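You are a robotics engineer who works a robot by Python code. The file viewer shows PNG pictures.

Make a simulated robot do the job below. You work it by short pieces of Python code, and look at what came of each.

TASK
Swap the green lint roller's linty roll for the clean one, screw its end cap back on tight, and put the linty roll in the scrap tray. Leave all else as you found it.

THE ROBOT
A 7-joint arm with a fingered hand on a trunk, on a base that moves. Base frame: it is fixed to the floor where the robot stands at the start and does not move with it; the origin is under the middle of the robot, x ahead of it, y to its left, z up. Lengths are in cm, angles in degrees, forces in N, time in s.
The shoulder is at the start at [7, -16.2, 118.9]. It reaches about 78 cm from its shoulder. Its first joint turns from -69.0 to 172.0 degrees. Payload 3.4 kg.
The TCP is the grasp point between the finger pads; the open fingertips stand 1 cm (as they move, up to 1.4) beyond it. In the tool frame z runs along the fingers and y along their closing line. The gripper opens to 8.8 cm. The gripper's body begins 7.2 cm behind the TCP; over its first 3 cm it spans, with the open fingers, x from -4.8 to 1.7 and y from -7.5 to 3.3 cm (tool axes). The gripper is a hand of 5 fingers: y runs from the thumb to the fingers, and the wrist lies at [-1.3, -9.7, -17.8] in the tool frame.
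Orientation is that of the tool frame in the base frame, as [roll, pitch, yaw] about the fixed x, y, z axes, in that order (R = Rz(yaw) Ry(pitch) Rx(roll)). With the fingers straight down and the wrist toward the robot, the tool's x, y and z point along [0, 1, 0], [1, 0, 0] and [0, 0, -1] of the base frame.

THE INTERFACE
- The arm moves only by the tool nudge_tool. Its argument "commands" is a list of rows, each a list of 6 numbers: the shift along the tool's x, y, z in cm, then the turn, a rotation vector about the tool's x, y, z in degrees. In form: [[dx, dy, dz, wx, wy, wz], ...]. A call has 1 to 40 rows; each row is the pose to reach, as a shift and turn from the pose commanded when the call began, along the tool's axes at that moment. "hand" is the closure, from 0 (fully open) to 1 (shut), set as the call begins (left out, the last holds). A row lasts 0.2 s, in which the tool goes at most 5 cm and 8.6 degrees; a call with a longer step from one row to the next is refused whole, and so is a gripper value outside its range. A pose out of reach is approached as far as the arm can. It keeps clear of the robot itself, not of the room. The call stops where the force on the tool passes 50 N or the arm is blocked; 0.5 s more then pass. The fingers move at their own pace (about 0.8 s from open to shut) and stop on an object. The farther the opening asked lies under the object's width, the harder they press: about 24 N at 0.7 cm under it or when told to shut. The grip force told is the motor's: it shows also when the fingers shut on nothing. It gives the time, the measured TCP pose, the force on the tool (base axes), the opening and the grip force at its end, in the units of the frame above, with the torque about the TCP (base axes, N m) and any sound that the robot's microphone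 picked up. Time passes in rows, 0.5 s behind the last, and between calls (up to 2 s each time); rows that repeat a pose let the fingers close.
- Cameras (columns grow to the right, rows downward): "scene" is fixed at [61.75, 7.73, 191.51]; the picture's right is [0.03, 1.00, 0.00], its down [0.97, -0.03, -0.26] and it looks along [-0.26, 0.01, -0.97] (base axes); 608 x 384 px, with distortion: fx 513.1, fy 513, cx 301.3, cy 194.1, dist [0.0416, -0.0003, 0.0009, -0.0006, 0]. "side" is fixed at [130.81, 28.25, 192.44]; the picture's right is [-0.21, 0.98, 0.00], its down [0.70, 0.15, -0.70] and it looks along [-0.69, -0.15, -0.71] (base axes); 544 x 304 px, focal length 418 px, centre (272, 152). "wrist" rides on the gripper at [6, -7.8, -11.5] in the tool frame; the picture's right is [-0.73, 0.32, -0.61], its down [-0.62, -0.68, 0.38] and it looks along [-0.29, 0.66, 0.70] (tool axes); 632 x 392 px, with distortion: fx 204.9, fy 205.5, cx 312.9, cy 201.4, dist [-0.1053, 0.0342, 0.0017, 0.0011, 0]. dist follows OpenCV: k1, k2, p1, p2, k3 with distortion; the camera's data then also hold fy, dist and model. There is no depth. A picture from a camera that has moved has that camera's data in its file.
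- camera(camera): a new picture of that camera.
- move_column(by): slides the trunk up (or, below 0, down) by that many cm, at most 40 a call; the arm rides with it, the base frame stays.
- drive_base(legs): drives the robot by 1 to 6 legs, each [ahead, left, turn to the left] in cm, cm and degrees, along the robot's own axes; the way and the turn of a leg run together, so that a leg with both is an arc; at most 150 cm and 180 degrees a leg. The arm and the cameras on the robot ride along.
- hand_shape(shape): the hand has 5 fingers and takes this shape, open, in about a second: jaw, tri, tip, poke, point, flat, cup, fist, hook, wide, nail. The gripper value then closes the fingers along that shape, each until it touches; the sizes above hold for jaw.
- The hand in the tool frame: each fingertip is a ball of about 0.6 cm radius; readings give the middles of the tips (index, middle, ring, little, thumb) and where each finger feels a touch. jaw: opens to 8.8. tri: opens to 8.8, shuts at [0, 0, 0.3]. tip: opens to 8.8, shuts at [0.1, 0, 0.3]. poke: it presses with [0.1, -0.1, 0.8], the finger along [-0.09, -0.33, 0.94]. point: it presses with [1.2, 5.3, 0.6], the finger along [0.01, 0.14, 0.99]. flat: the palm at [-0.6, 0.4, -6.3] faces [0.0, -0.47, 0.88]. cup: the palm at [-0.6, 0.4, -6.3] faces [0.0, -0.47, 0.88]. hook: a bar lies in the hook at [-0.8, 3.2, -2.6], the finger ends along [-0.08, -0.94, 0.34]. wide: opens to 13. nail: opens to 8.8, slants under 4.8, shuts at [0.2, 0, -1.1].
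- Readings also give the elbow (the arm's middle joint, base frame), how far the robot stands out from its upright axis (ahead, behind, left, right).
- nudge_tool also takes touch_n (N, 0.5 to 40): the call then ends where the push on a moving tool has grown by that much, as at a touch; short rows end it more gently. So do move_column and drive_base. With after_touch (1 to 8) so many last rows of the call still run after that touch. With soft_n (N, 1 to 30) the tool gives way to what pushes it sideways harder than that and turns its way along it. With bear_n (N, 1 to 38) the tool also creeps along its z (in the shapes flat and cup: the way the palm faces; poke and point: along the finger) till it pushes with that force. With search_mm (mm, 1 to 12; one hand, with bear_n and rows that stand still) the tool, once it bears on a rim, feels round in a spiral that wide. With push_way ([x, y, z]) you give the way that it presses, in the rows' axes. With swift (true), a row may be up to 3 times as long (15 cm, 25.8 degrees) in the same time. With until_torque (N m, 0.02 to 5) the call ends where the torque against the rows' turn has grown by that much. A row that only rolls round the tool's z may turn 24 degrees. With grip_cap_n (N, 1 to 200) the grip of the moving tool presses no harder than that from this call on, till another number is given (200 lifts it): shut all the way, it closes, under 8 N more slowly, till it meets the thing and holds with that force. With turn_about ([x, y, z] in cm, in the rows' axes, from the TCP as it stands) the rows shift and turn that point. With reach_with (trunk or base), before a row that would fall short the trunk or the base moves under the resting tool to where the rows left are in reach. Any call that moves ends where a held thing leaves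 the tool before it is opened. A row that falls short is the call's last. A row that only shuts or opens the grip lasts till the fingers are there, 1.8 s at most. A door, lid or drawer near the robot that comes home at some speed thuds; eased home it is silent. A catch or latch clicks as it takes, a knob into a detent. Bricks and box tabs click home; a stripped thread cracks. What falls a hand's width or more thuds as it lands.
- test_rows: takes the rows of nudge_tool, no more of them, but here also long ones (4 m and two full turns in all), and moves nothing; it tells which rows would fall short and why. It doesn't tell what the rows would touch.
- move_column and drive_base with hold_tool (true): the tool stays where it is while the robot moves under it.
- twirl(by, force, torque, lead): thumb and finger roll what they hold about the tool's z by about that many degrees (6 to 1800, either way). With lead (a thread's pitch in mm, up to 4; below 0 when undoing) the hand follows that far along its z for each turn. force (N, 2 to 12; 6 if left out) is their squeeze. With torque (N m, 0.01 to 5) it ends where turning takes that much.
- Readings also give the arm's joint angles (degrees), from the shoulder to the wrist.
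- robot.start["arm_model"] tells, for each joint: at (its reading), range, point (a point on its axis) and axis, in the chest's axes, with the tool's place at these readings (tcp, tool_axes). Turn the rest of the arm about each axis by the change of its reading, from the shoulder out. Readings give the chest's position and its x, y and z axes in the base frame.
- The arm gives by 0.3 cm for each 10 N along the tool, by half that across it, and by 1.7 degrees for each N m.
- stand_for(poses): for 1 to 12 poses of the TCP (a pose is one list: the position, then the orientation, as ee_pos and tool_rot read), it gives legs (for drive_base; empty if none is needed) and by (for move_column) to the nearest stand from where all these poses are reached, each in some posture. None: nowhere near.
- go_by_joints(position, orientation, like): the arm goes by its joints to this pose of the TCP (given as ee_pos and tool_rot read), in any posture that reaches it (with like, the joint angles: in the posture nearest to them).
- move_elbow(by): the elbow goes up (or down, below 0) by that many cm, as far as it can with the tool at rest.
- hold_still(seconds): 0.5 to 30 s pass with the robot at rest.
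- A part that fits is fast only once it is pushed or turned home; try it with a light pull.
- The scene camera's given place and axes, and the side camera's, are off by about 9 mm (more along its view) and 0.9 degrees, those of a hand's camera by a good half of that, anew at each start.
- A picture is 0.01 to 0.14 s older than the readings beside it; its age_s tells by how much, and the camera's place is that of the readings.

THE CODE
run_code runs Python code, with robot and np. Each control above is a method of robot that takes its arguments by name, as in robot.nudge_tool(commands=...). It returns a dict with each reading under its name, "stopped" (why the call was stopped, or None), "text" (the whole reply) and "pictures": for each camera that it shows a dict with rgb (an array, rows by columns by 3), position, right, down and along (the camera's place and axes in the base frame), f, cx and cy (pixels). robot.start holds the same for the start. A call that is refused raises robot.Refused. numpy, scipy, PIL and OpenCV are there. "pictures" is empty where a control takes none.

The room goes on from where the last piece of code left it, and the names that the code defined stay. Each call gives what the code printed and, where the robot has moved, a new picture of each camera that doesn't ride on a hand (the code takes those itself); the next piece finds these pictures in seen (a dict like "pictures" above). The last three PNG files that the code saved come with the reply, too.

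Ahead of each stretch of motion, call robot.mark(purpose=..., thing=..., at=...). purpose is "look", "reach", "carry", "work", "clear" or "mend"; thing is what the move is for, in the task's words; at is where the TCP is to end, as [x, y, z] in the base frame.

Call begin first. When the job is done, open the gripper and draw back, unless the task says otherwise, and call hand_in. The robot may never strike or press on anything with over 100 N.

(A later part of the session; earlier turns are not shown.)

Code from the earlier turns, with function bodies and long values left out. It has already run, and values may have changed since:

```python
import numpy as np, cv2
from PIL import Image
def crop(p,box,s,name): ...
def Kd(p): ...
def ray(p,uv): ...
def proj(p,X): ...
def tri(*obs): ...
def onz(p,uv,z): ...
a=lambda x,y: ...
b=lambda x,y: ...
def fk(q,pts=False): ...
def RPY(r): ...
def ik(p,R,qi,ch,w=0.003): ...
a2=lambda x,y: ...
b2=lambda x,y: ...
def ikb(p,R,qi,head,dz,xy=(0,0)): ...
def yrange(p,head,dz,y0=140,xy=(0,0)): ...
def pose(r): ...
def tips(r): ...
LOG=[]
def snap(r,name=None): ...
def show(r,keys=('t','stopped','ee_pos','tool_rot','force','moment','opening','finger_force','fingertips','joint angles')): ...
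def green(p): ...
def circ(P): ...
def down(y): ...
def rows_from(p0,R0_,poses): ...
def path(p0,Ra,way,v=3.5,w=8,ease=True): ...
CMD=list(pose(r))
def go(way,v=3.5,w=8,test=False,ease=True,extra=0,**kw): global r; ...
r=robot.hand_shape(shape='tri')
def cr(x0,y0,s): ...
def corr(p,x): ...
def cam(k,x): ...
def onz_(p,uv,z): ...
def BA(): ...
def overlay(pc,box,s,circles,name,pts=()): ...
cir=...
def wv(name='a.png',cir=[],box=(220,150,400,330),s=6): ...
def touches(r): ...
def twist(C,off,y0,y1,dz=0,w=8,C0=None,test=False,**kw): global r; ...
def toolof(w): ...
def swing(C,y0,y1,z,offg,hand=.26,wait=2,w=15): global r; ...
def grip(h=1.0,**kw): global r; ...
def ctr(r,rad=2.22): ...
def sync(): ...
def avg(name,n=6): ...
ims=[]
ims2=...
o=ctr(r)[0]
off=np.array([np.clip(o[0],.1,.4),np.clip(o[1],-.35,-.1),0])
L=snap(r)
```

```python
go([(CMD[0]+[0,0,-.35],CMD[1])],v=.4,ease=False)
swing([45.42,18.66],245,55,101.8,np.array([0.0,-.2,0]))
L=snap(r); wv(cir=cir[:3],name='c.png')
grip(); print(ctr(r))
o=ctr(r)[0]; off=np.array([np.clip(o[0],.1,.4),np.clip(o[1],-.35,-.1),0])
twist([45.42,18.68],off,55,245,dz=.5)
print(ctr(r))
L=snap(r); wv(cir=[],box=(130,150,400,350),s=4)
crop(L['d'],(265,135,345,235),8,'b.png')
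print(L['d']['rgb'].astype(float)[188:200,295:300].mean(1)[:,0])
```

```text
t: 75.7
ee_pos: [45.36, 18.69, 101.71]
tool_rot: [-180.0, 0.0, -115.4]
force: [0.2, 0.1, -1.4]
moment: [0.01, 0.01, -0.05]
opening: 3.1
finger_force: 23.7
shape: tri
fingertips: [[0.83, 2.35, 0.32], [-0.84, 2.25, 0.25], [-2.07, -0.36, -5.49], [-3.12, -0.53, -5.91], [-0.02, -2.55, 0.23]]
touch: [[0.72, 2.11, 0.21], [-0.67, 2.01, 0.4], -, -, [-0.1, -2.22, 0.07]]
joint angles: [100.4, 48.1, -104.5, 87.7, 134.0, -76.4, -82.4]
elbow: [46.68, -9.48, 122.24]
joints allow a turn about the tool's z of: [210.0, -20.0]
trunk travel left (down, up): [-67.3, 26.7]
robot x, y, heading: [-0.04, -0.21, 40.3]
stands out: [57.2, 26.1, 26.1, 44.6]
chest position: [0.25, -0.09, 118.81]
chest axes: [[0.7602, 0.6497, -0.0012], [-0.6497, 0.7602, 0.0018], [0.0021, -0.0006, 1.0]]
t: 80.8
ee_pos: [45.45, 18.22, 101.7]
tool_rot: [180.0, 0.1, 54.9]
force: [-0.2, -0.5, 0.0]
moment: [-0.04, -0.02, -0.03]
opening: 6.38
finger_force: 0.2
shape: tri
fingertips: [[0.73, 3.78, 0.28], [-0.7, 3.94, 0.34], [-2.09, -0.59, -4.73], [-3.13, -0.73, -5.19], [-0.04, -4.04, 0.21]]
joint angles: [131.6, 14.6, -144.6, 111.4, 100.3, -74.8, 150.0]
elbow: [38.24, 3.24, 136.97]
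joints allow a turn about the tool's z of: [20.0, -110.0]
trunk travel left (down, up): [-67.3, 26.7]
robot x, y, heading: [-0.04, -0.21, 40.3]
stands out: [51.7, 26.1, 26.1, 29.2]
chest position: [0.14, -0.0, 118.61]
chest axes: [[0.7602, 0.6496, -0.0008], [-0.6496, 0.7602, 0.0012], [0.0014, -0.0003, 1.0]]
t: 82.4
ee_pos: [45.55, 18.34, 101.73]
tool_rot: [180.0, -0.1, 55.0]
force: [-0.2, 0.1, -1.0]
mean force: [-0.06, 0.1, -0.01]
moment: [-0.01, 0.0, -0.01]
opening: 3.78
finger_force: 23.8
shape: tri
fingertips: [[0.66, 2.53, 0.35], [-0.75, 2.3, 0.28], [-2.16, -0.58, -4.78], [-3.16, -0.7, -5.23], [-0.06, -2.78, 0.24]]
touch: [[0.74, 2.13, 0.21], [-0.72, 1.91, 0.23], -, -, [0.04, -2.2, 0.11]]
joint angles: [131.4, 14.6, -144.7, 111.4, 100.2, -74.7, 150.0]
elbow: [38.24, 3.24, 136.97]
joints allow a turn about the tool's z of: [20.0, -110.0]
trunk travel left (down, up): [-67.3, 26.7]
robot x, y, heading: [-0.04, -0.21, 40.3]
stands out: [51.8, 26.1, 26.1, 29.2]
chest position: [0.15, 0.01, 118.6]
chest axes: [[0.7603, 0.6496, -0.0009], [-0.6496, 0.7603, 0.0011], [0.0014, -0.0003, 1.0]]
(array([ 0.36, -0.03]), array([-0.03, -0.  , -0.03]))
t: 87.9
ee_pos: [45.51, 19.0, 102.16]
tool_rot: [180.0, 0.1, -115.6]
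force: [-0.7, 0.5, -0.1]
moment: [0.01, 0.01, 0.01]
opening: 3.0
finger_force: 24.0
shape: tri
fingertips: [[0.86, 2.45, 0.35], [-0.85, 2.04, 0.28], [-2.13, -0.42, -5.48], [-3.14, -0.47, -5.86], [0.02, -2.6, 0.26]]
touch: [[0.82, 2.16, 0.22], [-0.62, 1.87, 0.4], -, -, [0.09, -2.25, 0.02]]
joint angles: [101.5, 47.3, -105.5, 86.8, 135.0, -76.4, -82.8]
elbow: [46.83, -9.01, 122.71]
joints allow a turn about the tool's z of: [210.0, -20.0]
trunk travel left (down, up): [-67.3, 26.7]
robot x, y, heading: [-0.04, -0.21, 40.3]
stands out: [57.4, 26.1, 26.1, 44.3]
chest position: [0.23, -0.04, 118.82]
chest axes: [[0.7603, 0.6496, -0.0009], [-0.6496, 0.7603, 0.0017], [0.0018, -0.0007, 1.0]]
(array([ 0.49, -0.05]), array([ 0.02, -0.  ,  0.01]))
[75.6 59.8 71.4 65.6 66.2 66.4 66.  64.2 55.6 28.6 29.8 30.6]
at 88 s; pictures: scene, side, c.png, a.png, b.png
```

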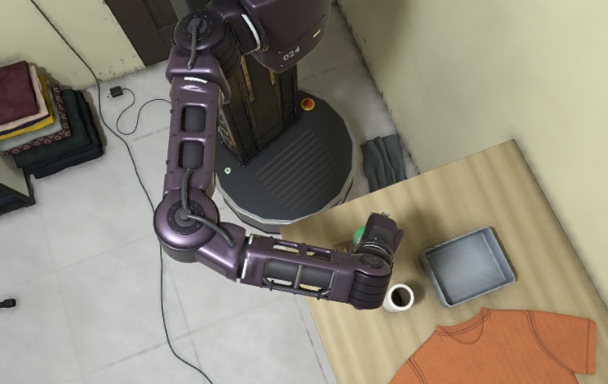

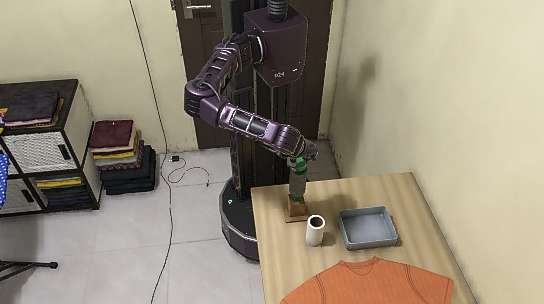

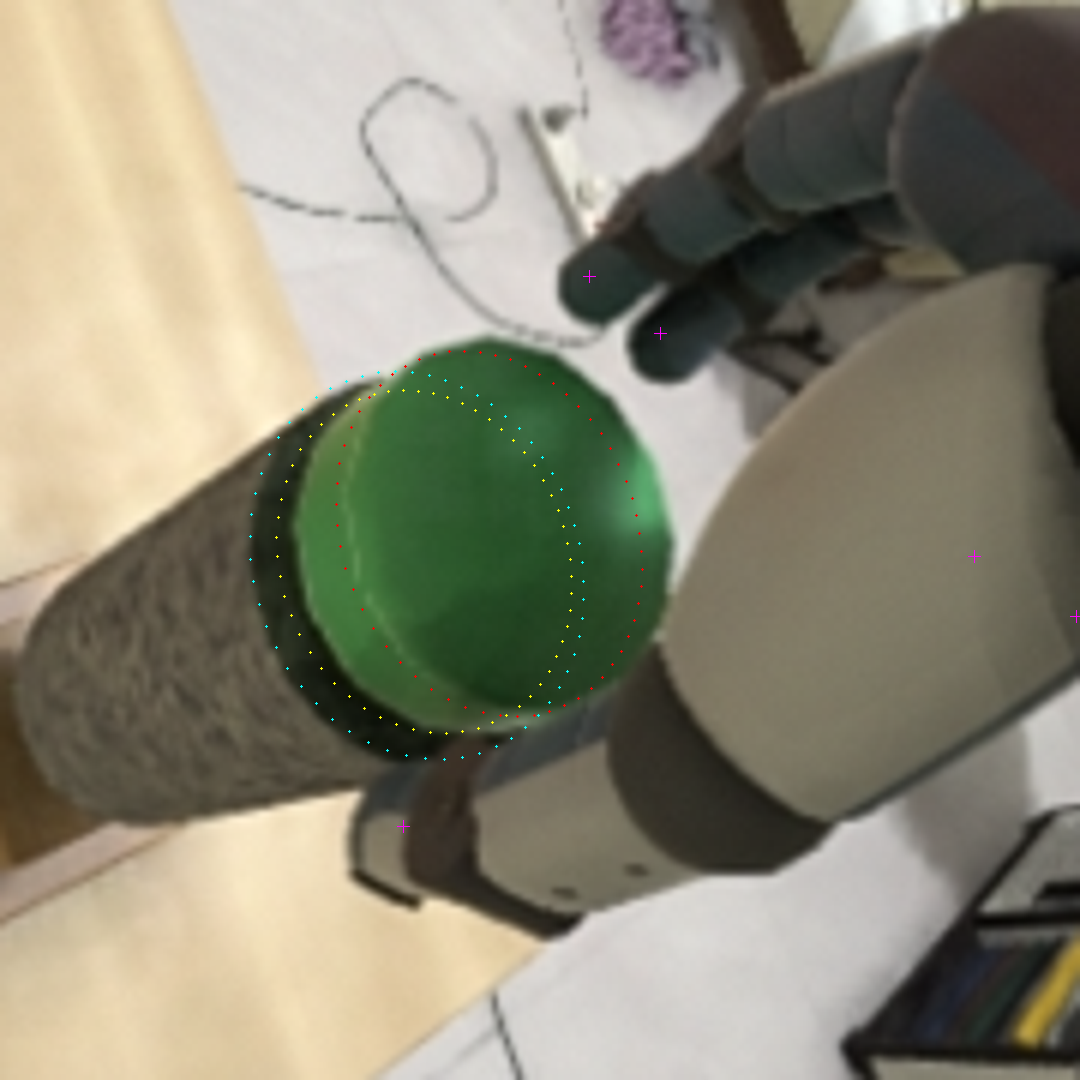

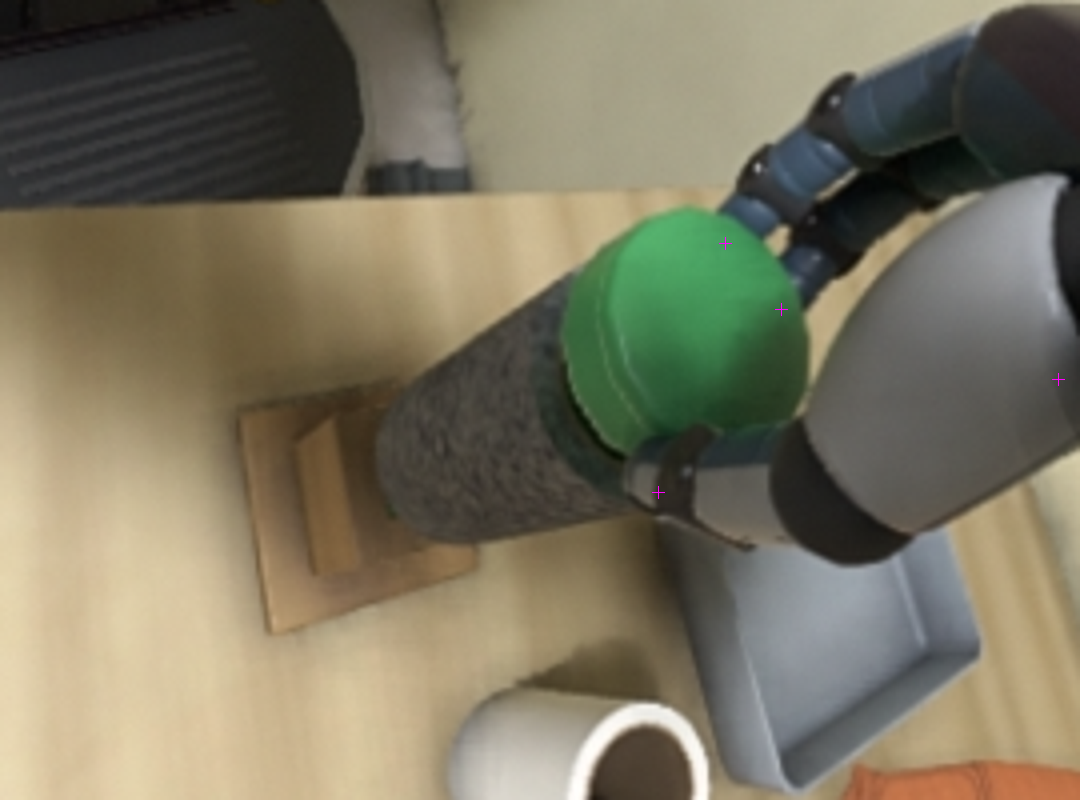

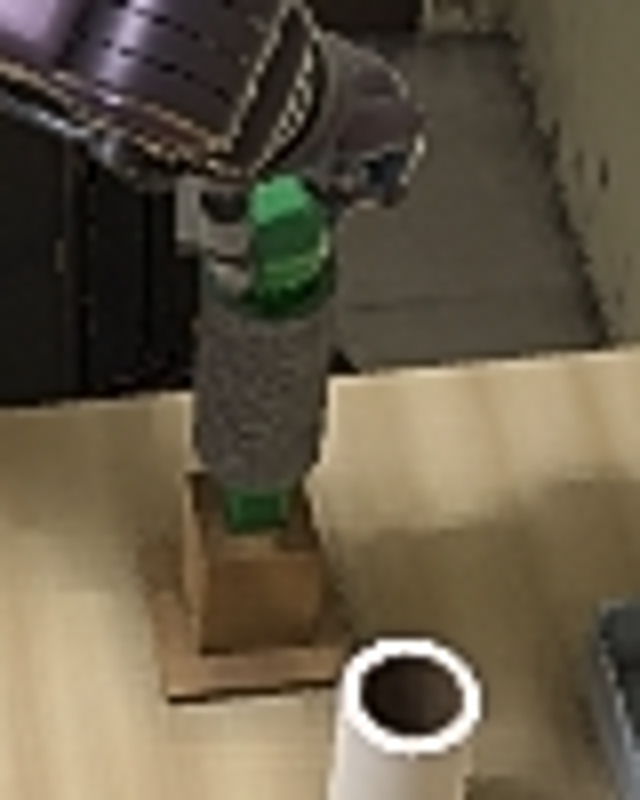

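```python
CAPOFF=len(LOG)-1
robot.mark(purpose='carry',thing="lint roller's end cap",at=[52,12,79.2])
go([(CMD[0]+[0,0,1.5],CMD[1]),(CMD[0]+[0,0,4.5],down(235))],v=1.0,w=5)
L=snap(r); wv(cir=[],box=(130,150,400,350),s=4)
crop(L['d'],(265,125,345,225),8,'b.png')
```

```text
t: 89.5
ee_pos: [45.49, 18.99, 106.62]
tool_rot: [179.9, -0.1, -125.4]
force: [-0.1, -0.1, 0.8]
moment: [-0.02, 0.0, 0.04]
opening: 3.08
finger_force: 24.0
shape: tri
fingertips: [[0.56, 2.39, 0.3], [-0.69, 2.03, 0.22], [-2.13, -0.42, -5.48], [-3.14, -0.47, -5.86], [-0.08, -2.53, 0.22]]
touch: [[0.58, 2.12, 0.26], [-0.52, 1.87, 0.41], -, -, [-0.03, -2.17, 0.11]]
joint angles: [108.4, 49.6, -106.2, 89.8, 136.6, -74.2, -71.4]
elbow: [45.98, -10.54, 124.59]
joints allow a turn about the tool's z of: [190.0, -20.0]
trunk travel left (down, up): [-67.3, 26.7]
robot x, y, heading: [-0.04, -0.21, 40.3]
stands out: [55.8, 26.1, 26.1, 45.2]
chest position: [0.28, -0.19, 118.64]
chest axes: [[0.7602, 0.6496, -0.0008], [-0.6496, 0.7602, 0.0018], [0.0018, -0.0009, 1.0]]
at 90 s; pictures: scene, side, a.png, b.png
```

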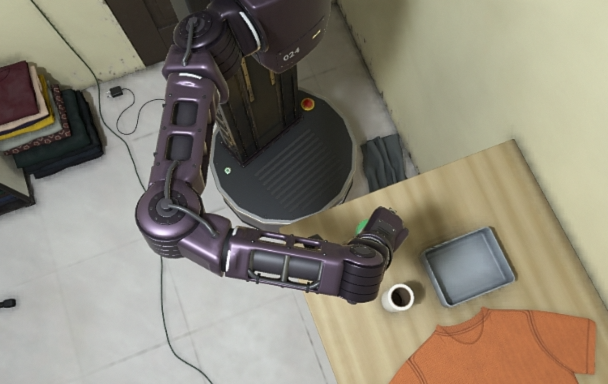

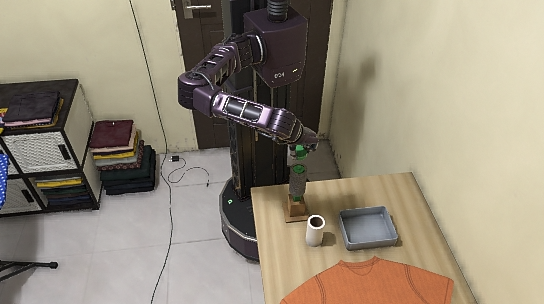

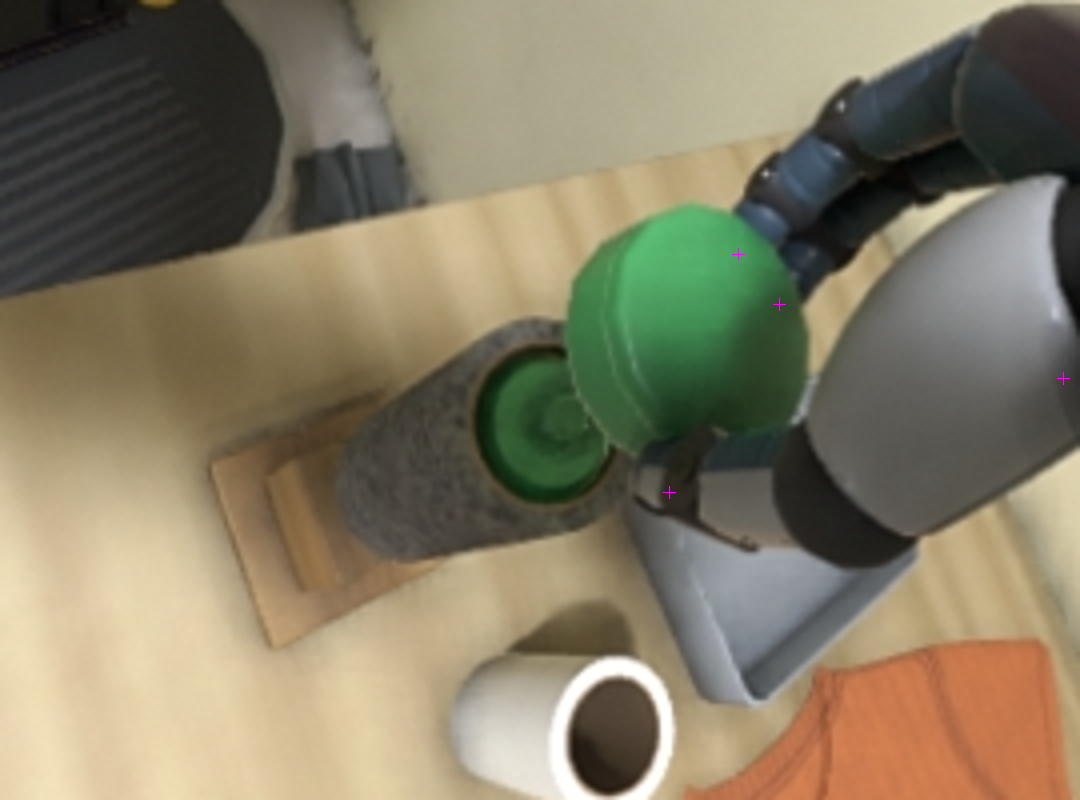

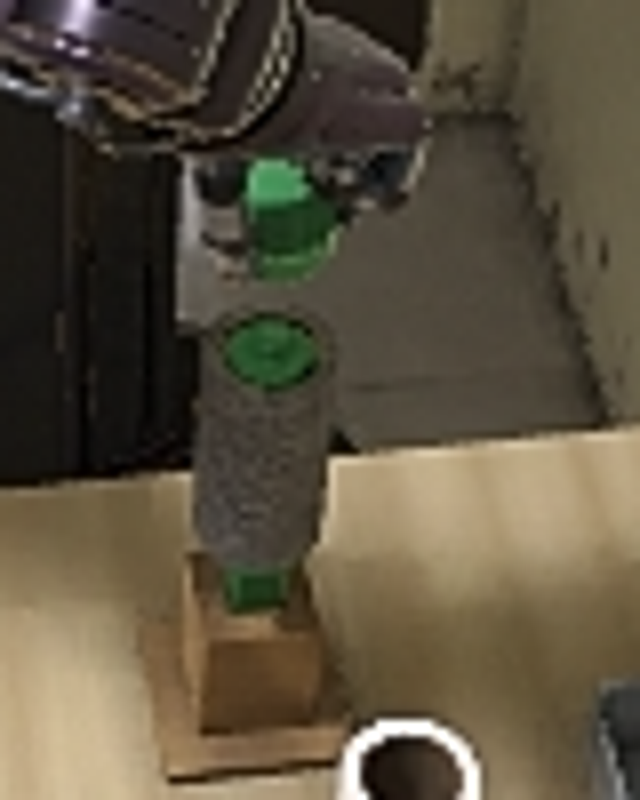

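```python
PARK=np.array([58.5,15.5])
robot.mark(purpose='carry',thing="lint roller's end cap",at=[58.5,15.5,79.3])
way=[([51,17,106],down(220)),([56,15.5,101],down(203)),([58.3,15.5,92],down(188)),([*PARK,81.2],down(180))]
go(way,test=True)
go(way,v=3.2,w=6)
L=snap(r); wv(cir=[([*PARK,78.1],2.25,(255,0,0))],box=(130,150,400,350),s=4)
crop(L['s'],(320,205,440,325),8,'b.png')
crop(L['d'],(255,150,345,265),8,'c.png')
```

```text
every row is in reach
fingertips at the last pose, as now bent (base frame): [[57.9, 17.7, 80.9], [59.2, 17.4, 80.9], [60.5, 14.9, 86.7], [61.5, 14.8, 87.1], [58.5, 12.8, 81.0]]
t: 92.8
ee_pos: [58.32, 15.38, 80.88]
tool_rot: [-179.9, 0.1, 179.6]
force: [0.8, 0.8, 0.1]
moment: [0.0, 0.03, 0.03]
opening: 3.08
finger_force: 23.7
shape: tri
fingertips: [[0.56, 2.39, 0.3], [-0.69, 2.03, 0.22], [-2.13, -0.42, -5.48], [-3.14, -0.47, -5.86], [-0.08, -2.53, 0.22]]
touch: [[0.59, 2.12, 0.2], [-0.49, 1.85, 0.33], -, -, [-0.07, -2.2, 0.13]]
joint angles: [76.7, 51.7, -112.7, 70.4, 131.7, -28.2, -59.5]
elbow: [45.82, -11.78, 113.23]
joints allow a turn about the tool's z of: [20.0, -40.0]
trunk travel left (down, up): [-67.3, 26.7]
robot x, y, heading: [-0.04, -0.21, 40.3]
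stands out: [59.6, 26.1, 26.1, 45.9]
chest position: [0.27, -0.04, 119.06]
chest axes: [[0.7603, 0.6496, -0.0008], [-0.6496, 0.7603, 0.002], [0.0019, -0.001, 1.0]]
at 93 s; pictures: scene, side, a.png, b.png, c.png
```

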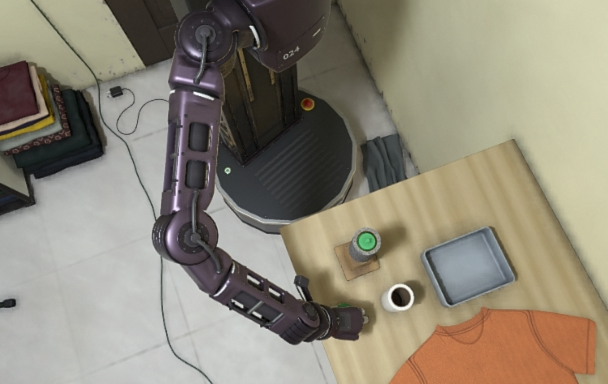

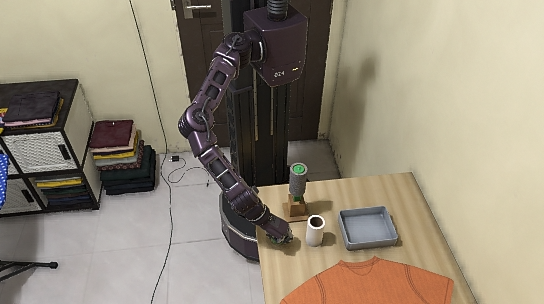

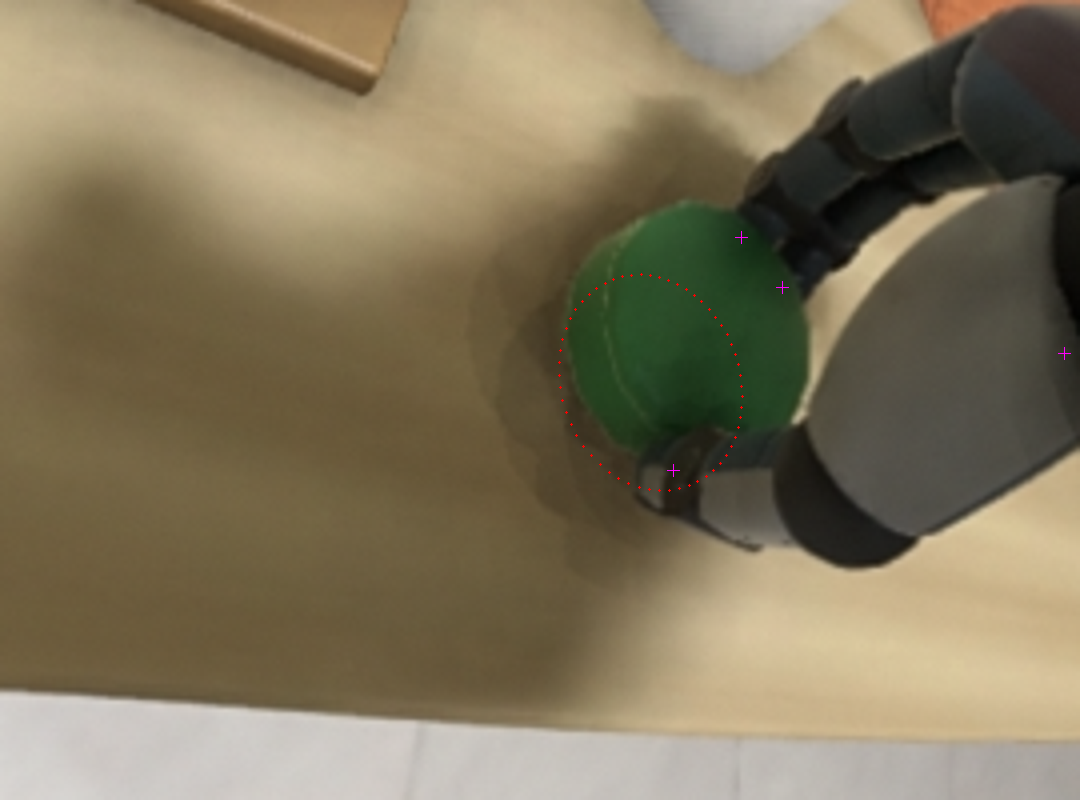

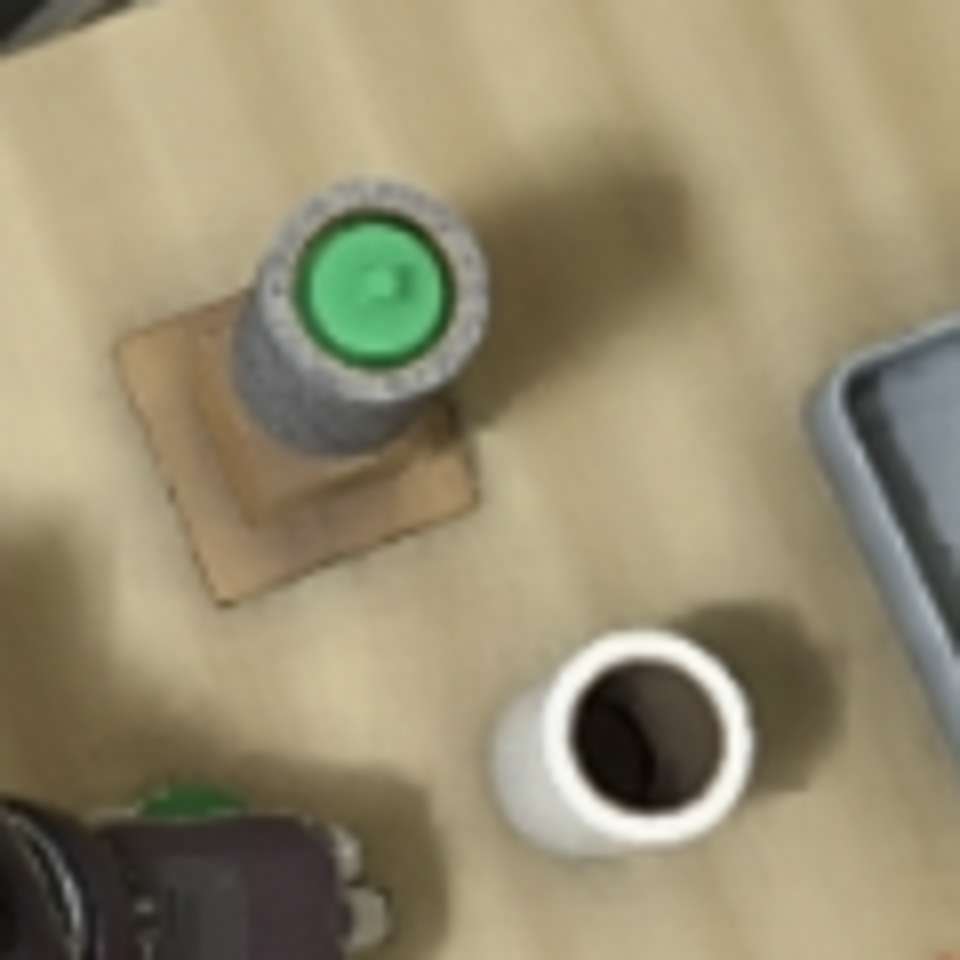

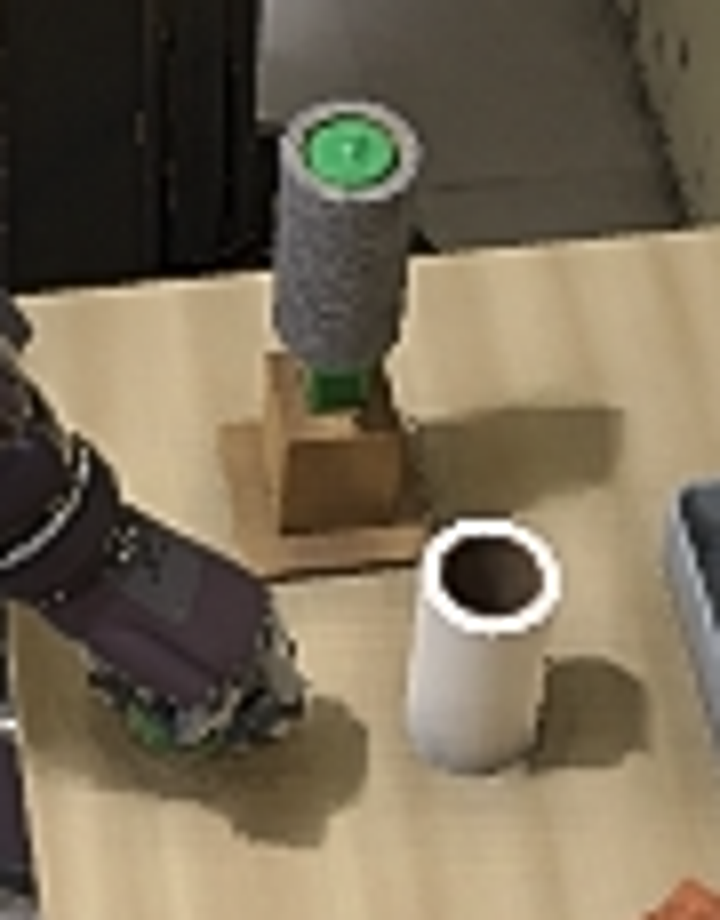

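```python
print(CMD[0])
go([(CMD[0]+[0,0,-2.6],CMD[1])],v=.3,ease=False,touch_n=3)
L=snap(r); wv(cir=[([PARK[0]-.5,PARK[1],78.1],2.25,(255,0,0))],box=(130,150,400,350),s=4)
```

```text
[58.5 15.5 81.2]
t: 95.2
ee_pos: [58.3, 15.34, 79.05]
tool_rot: [-179.9, 0.2, 179.6]
force: [0.0, 0.1, 1.0]
moment: [0.01, 0.0, 0.01]
opening: 3.05
finger_force: 24.3
shape: tri
fingertips: [[0.85, 2.41, 0.31], [-0.7, 1.9, 0.3], [-2.13, -0.42, -5.48], [-3.14, -0.47, -5.86], [-0.08, -2.53, 0.22]]
touch: [[0.79, 2.09, 0.25], [-0.41, 1.83, 0.45], -, -, [-0.09, -2.23, 0.08]]
joint angles: [73.0, 50.4, -110.0, 67.5, 132.4, -28.2, -62.1]
elbow: [45.69, -11.36, 111.54]
joints allow a turn about the tool's z of: [20.0, -40.0]
trunk travel left (down, up): [-67.8, 26.2]
robot x, y, heading: [-0.04, -0.21, 40.3]
stands out: [59.6, 26.1, 26.1, 45.3]
chest position: [0.27, -0.05, 119.06]
chest axes: [[0.7602, 0.6496, -0.0007], [-0.6496, 0.7602, 0.002], [0.0018, -0.001, 1.0]]
stopped in row 9: the force on the tool changed by as much as was asked; the commanded pose now lies on the row's line, as far along as the tool got
at 95 s; pictures: scene, side, a.png
```

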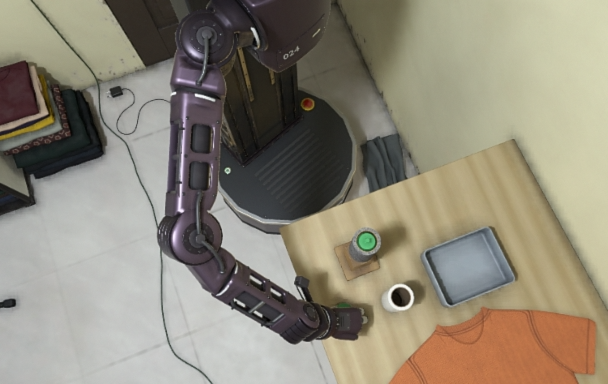

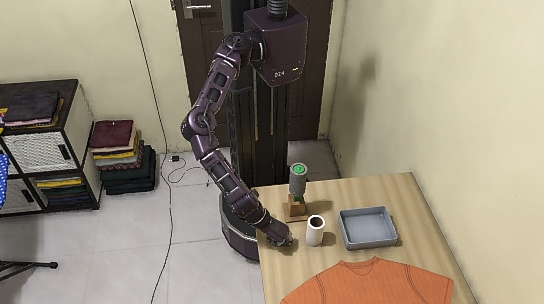

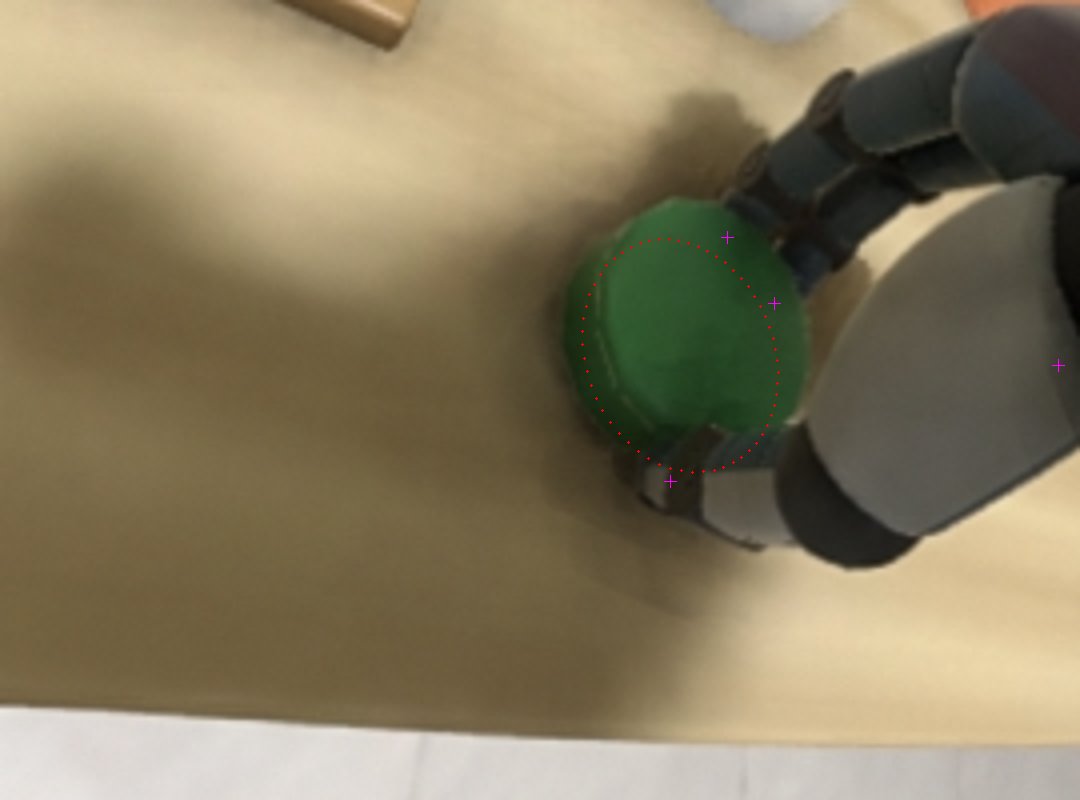

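```python
CAPREL=len(LOG)-1
robot.mark(purpose='clear',thing="lint roller's end cap",at=[58.3,15.4,84])
ps=[(CMD[0],CMD[1])]*2+path(CMD[0],CMD[1],[(CMD[0]+[0,0,5],CMD[1])],v=2)
r=robot.nudge_tool(commands=rows_from(CMD[0],CMD[1],ps),hand=0.12); show(r); CMD[:]=ps[-1]
L=snap(r); CAPSEE=len(LOG)-1; wv(cir=[([57.7,15.4,79.5],2.25,(255,0,0)),([57.7,15.4,78.0],2.25,(255,255,0))],name='c.png')
robot.mark(purpose='reach',thing="linty roll",at=[45.4,18.6,97.5])
way=[([58,15.4,97],down(172)),([55.5,16,104.5],down(158)),([49.5,17.6,106.5],down(140)),([45.5,18.7,104.5],down(125))]
go(way,v=3.5,w=7)
L=snap(r); wv(cir=[([45.38,18.63,99.8],2.55,(255,0,0))])
crop(L['s'],(310,270,380,340),12,'b.png')
```

```text
t: 97.6
ee_pos: [58.46, 15.18, 84.26]
tool_rot: [-179.9, 0.2, 179.6]
force: [0.7, 0.1, 0.1]
moment: [-0.01, 0.01, 0.0]
opening: 7.88
finger_force: 0.0
shape: tri
fingertips: [[0.67, 4.2, 0.58], [-0.66, 4.49, 0.3], [-2.07, -0.62, -4.67], [-3.11, -0.7, -5.24], [0.08, -4.53, 0.14]]
joint angles: [81.8, 54.4, -113.5, 75.4, 126.4, -30.3, -52.7]
elbow: [46.33, -12.79, 115.18]
joints allow a turn about the tool's z of: [10.0, -50.0]
trunk travel left (down, up): [-67.8, 26.2]
robot x, y, heading: [-0.04, -0.21, 40.3]
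stands out: [59.6, 26.1, 26.1, 46.9]
chest position: [0.28, -0.05, 119.06]
chest axes: [[0.7602, 0.6496, -0.0008], [-0.6496, 0.7602, 0.002], [0.0019, -0.001, 1.0]]
t: 100.7
ee_pos: [45.71, 18.55, 104.87]
tool_rot: [179.9, -0.2, 125.1]
force: [0.5, -0.3, 0.6]
moment: [-0.02, -0.02, -0.01]
opening: 7.88
finger_force: 0.1
shape: tri
fingertips: [[0.67, 4.2, 0.58], [-0.66, 4.49, 0.3], [-2.07, -0.62, -4.67], [-3.11, -0.7, -5.24], [0.08, -4.53, 0.14]]
joint angles: [122.4, 50.8, -121.7, 128.7, 63.4, -68.3, 89.1]
elbow: [44.73, -12.71, 129.65]
joints allow a turn about the tool's z of: [90.0, -130.0]
trunk travel left (down, up): [-67.8, 26.2]
robot x, y, heading: [-0.04, -0.21, 40.3]
stands out: [53.1, 26.1, 26.1, 45.9]
chest position: [0.2, -0.06, 119.25]
chest axes: [[0.7603, 0.6496, -0.0006], [-0.6496, 0.7603, 0.0015], [0.0015, -0.0007, 1.0]]
at 101 s; pictures: scene, side, c.png, a.png, b.png
```

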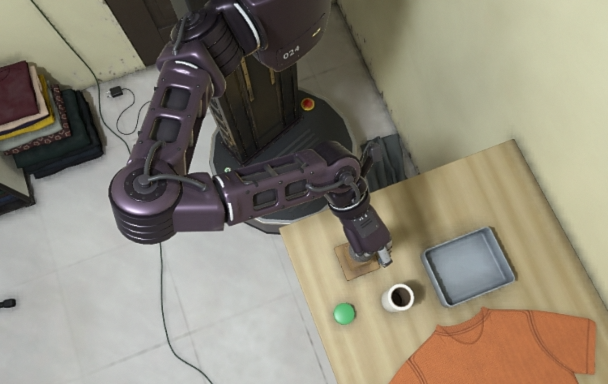

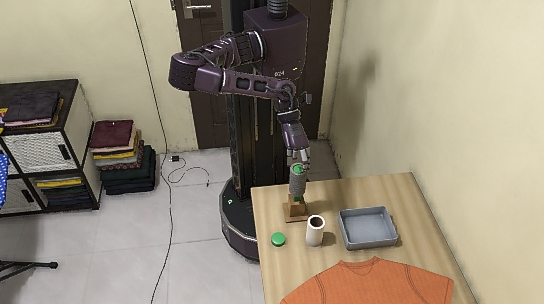

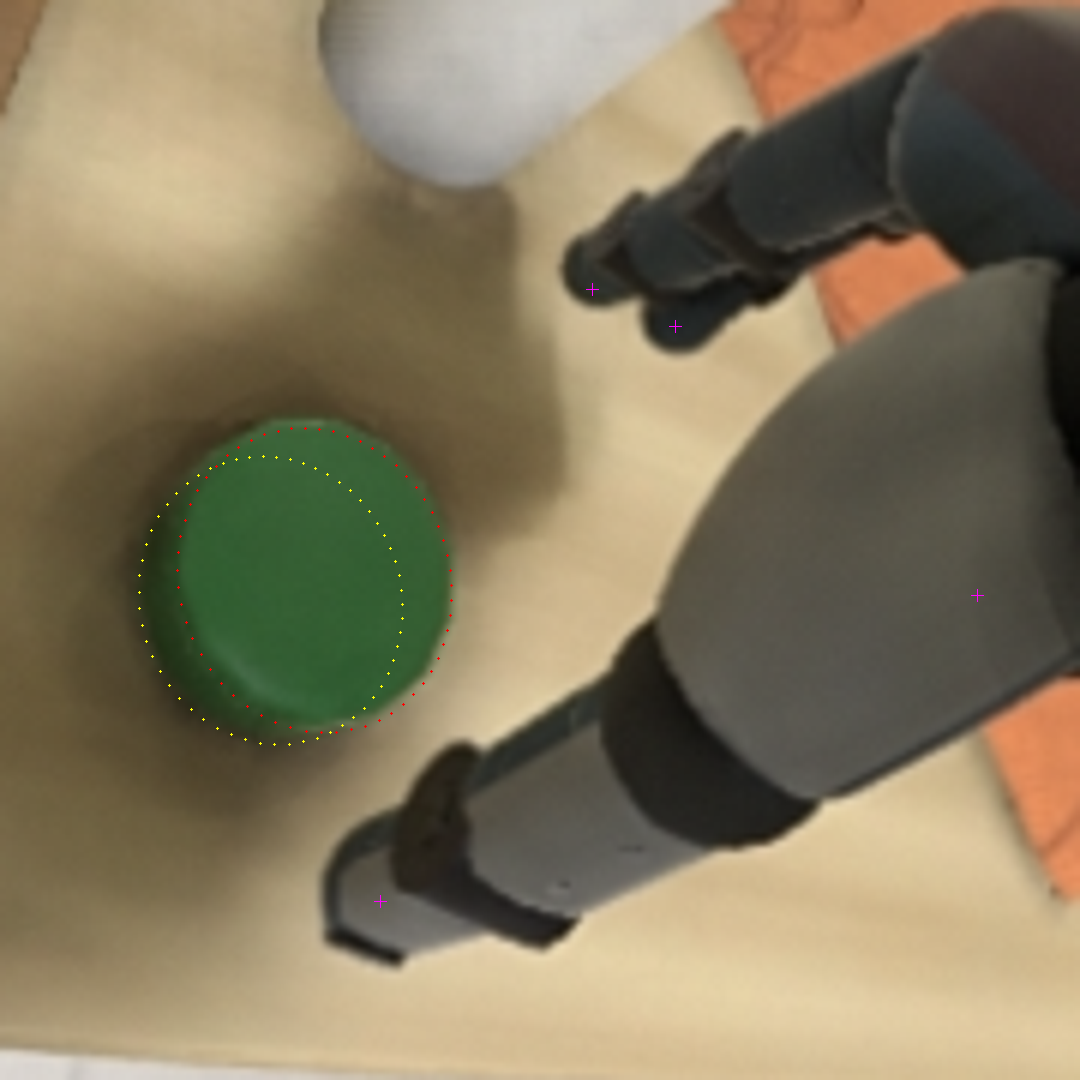

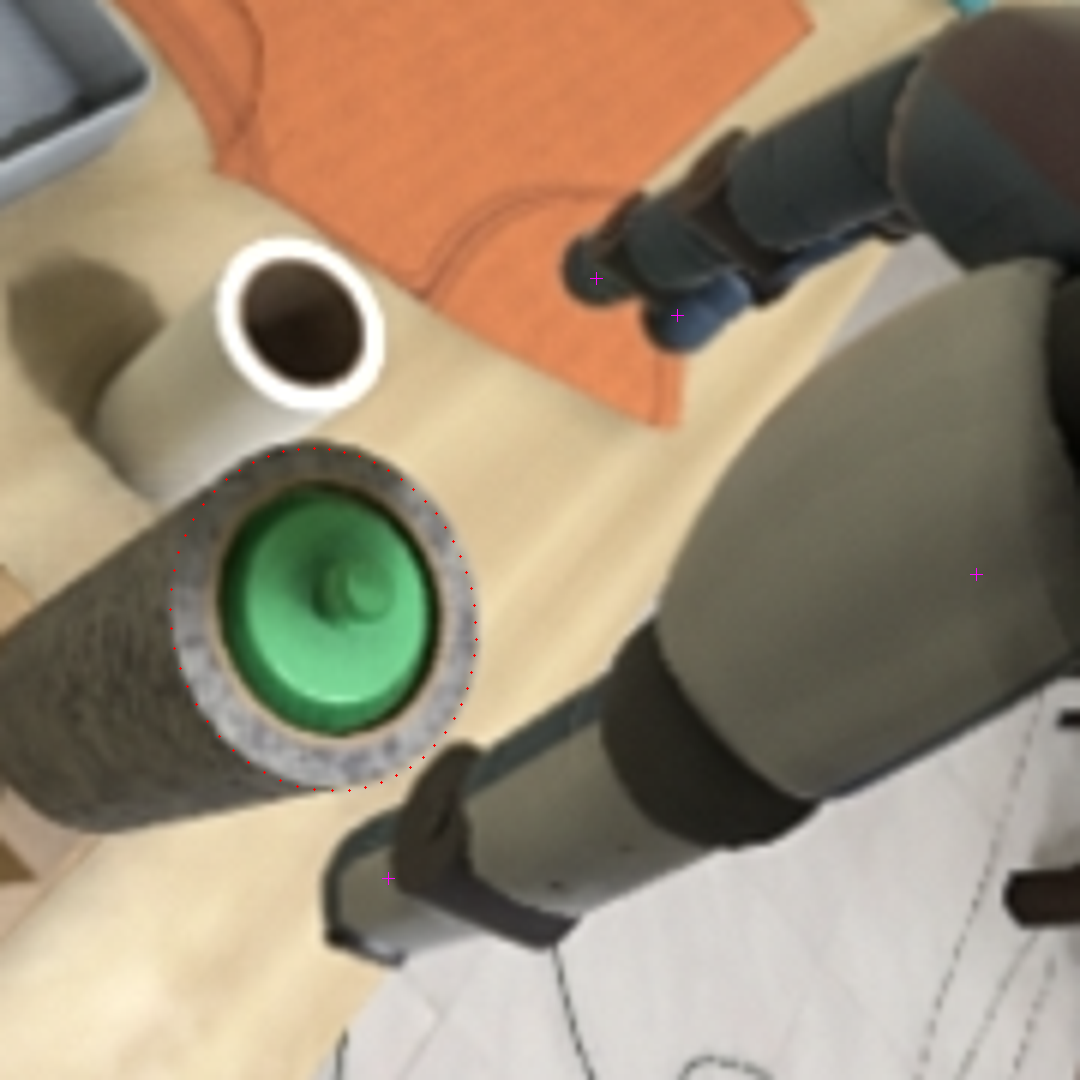

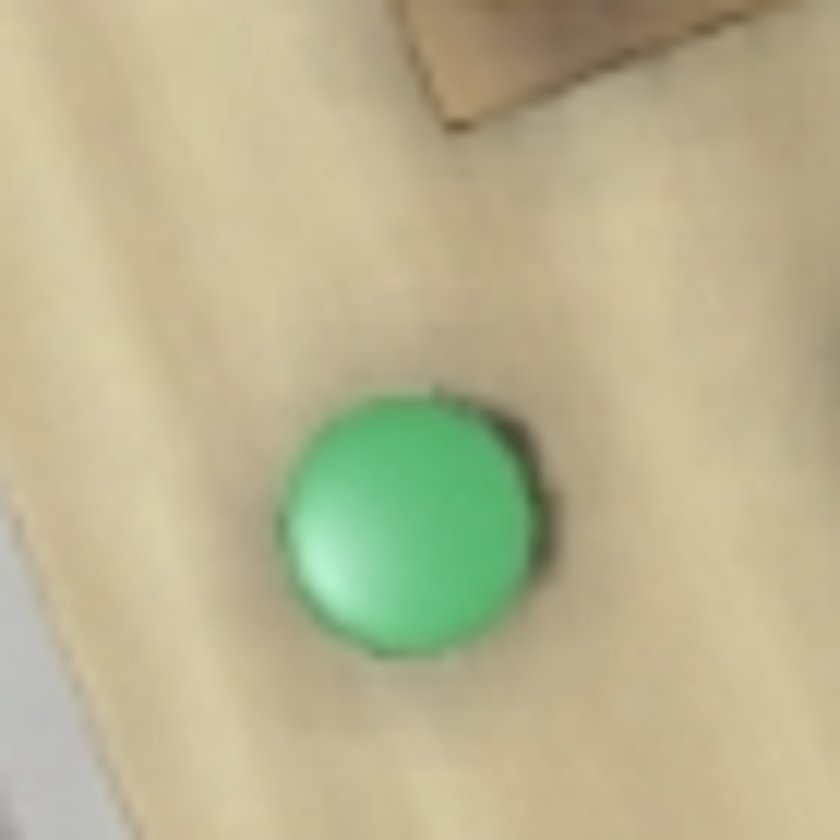

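```python
SPSEE=len(LOG)-1
print(CMD[0])
CMD[:]=[(np.array(r['ee_pos'])+toolof(L['w'])[0]+CMD[0])/3,CMD[1]]
go([(np.array([45.38,18.63,97.7])-down(125)@[0.1,-.15,0],down(125))],v=2.2)
grip(grip_cap_n=15)
print(ctr(r,2.55))
L=snap(r); wv(cir=[([45.38,18.63,99.8],2.55,(255,0,0)),([45.38,18.63,89.8],2.55,(255,0,0))],box=(200,150,420,330),s=5)
```

```text
[ 45.5  18.7 104.5]
t: 102.0
ee_pos: [45.56, 18.43, 97.83]
tool_rot: [-179.9, -0.3, 125.2]
force: [0.3, -1.0, -0.2]
moment: [-0.01, 0.02, 0.0]
opening: 7.88
finger_force: 0.0
shape: tri
fingertips: [[0.67, 4.2, 0.58], [-0.66, 4.49, 0.3], [-2.07, -0.62, -4.67], [-3.11, -0.7, -5.24], [0.08, -4.53, 0.14]]
joint angles: [112.9, 49.6, -126.0, 128.8, 49.9, -65.4, 96.8]
elbow: [45.69, -11.08, 125.91]
joints allow a turn about the tool's z of: [100.0, -40.0]
trunk travel left (down, up): [-67.8, 26.2]
robot x, y, heading: [-0.04, -0.21, 40.3]
stands out: [53.0, 26.1, 26.1, 45.6]
chest position: [0.13, -0.17, 118.98]
chest axes: [[0.7603, 0.6496, -0.0007], [-0.6496, 0.7603, 0.0016], [0.0016, -0.0008, 1.0]]
t: 103.8
ee_pos: [45.55, 18.4, 97.83]
tool_rot: [-179.9, -0.3, 125.2]
force: [-2.0, -1.8, -0.7]
mean force: [-0.17, -0.01, -0.04]
moment: [-0.05, 0.0, 0.01]
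opening: 5.14
finger_force: 15.3
shape: tri
fingertips: [[0.75, 3.58, 0.48], [-0.78, 2.93, 0.33], [-2.03, -0.5, -4.79], [-3.06, -0.71, -5.37], [0.09, -2.4, 0.19]]
touch: [-, [-0.54, 2.7, 0.26], -, -, [0.12, -1.99, 0.19]]
joint angles: [112.9, 49.6, -126.0, 128.8, 50.0, -65.4, 96.8]
elbow: [45.69, -11.08, 125.91]
joints allow a turn about the tool's z of: [100.0, -40.0]
trunk travel left (down, up): [-67.8, 26.2]
robot x, y, heading: [-0.04, -0.21, 40.3]
stands out: [52.4, 26.1, 26.1, 45.6]
chest position: [0.12, -0.19, 119.0]
chest axes: [[0.7603, 0.6496, -0.0005], [-0.6496, 0.7603, 0.0017], [0.0015, -0.0009, 1.0]]
(array([0.73, 0.49]), array([0., 0.]))
at 104 s; pictures: scene, side, a.png
```

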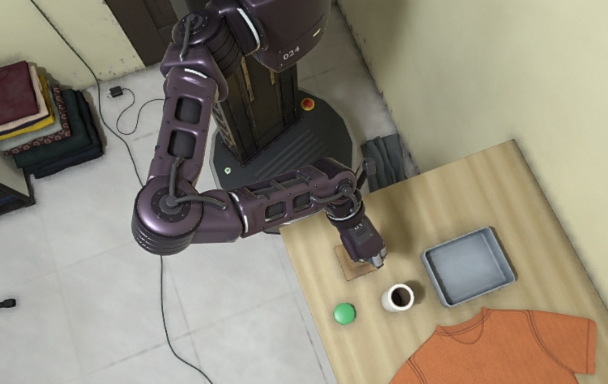

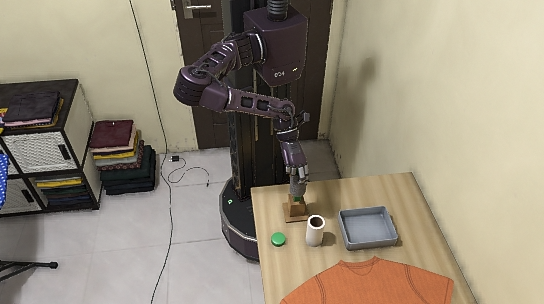

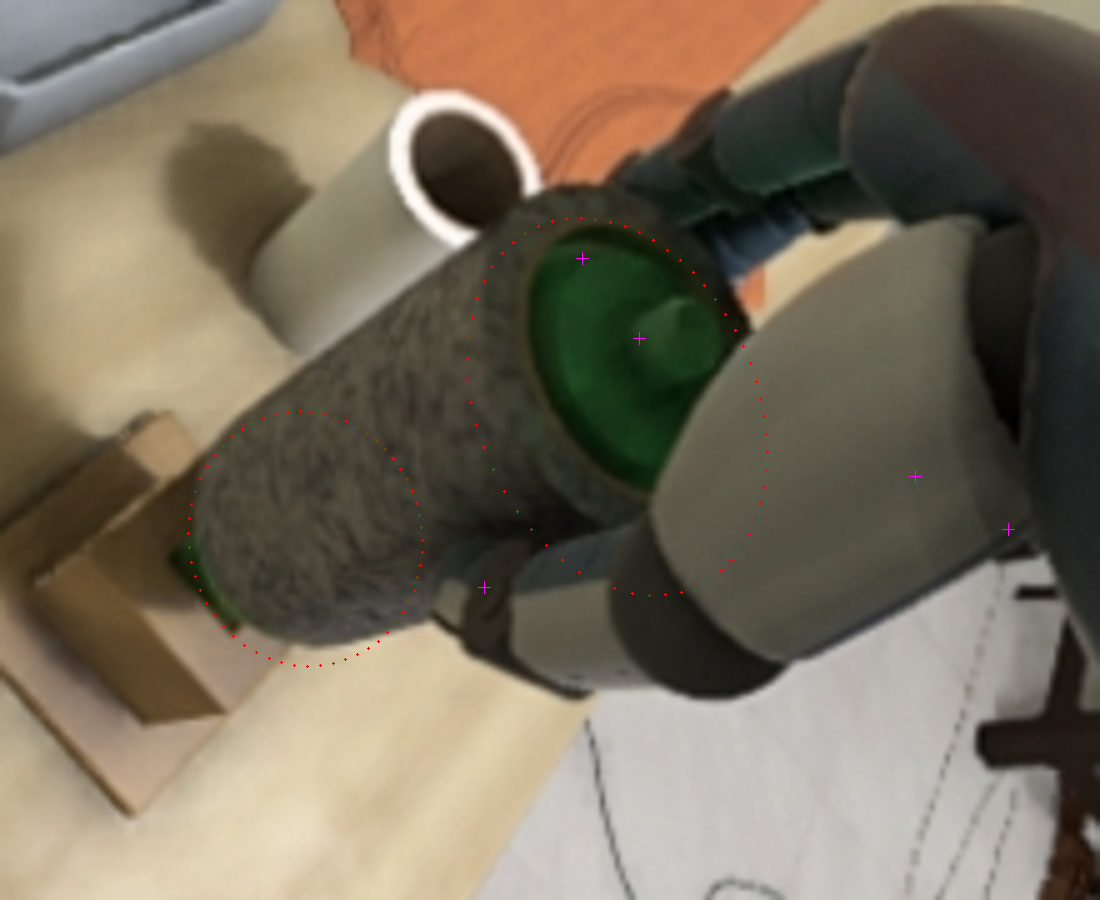

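```python
robot.mark(purpose='carry',thing="linty roll",at=[47.5,41,86])
P1=CMD[0]+CMD[1]@[-.1,-.5,0]
go([(P1,CMD[1])],v=.3,ease=False,extra=1,hand=1.0)
print(ctr(r,2.55))
go([(P1+[0,0,2],CMD[1])],v=.7,ease=False,extra=1,touch_n=6)
L=snap(r); wv(cir=[([45.38,18.63,101.8],2.55,(255,0,0)),([45.38,18.63,91.8],2.55,(255,0,0))],box=(200,150,420,330),s=5)
crop(L['d'],(265,135,345,235),8,'b.png')
```

```text
t: 104.7
ee_pos: [45.35, 18.19, 97.73]
tool_rot: [180.0, -0.3, 125.2]
force: [-0.2, 1.0, 0.5]
moment: [0.02, -0.03, -0.01]
opening: 4.69
finger_force: 14.2
shape: tri
fingertips: [[0.75, 3.31, 0.42], [-0.79, 2.89, 0.31], [-2.06, -0.62, -5.36], [-2.97, -0.61, -5.79], [0.09, -2.4, 0.19]]
touch: [[0.7, 2.79, 0.5], [-0.62, 2.61, 0.31], -, -, [0.05, -1.99, 0.24]]
joint angles: [112.8, 50.1, -126.1, 129.8, 49.3, -66.0, 97.3]
elbow: [45.73, -11.12, 125.76]
joints allow a turn about the tool's z of: [100.0, -40.0]
trunk travel left (down, up): [-67.8, 26.2]
robot x, y, heading: [-0.04, -0.21, 40.3]
stands out: [51.9, 26.1, 26.1, 45.8]
chest position: [0.12, -0.18, 119.0]
chest axes: [[0.7602, 0.6497, -0.0006], [-0.6497, 0.7602, 0.0016], [0.0015, -0.0009, 1.0]]
(array([0.71, 0.37]), array([-0.13,  0.05, -0.09]))
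t: 105.9
ee_pos: [45.54, 18.01, 99.66]
tool_rot: [180.0, -0.3, 125.2]
force: [-0.7, -0.4, -2.0]
moment: [-0.02, -0.02, 0.02]
opening: 4.69
finger_force: 15.2
shape: tri
fingertips: [[0.75, 3.31, 0.42], [-0.79, 2.89, 0.31], [-2.05, -0.55, -5.39], [-3.02, -0.5, -5.97], [0.11, -2.34, 0.22]]
touch: [[0.72, 2.8, 0.48], [-0.59, 2.63, 0.24], -, -, [0.09, -1.97, 0.2]]
joint angles: [115.6, 51.0, -124.8, 130.3, 53.1, -66.8, 94.9]
elbow: [45.57, -12.05, 126.74]
joints allow a turn about the tool's z of: [100.0, -50.0]
trunk travel left (down, up): [-67.8, 26.2]
robot x, y, heading: [-0.04, -0.21, 40.3]
stands out: [51.9, 26.1, 26.1, 46.1]
chest position: [0.14, -0.17, 119.0]
chest axes: [[0.7603, 0.6496, -0.0008], [-0.6496, 0.7603, 0.0017], [0.0017, -0.0008, 1.0]]
at 106 s; pictures: scene, side, a.png, b.png
```

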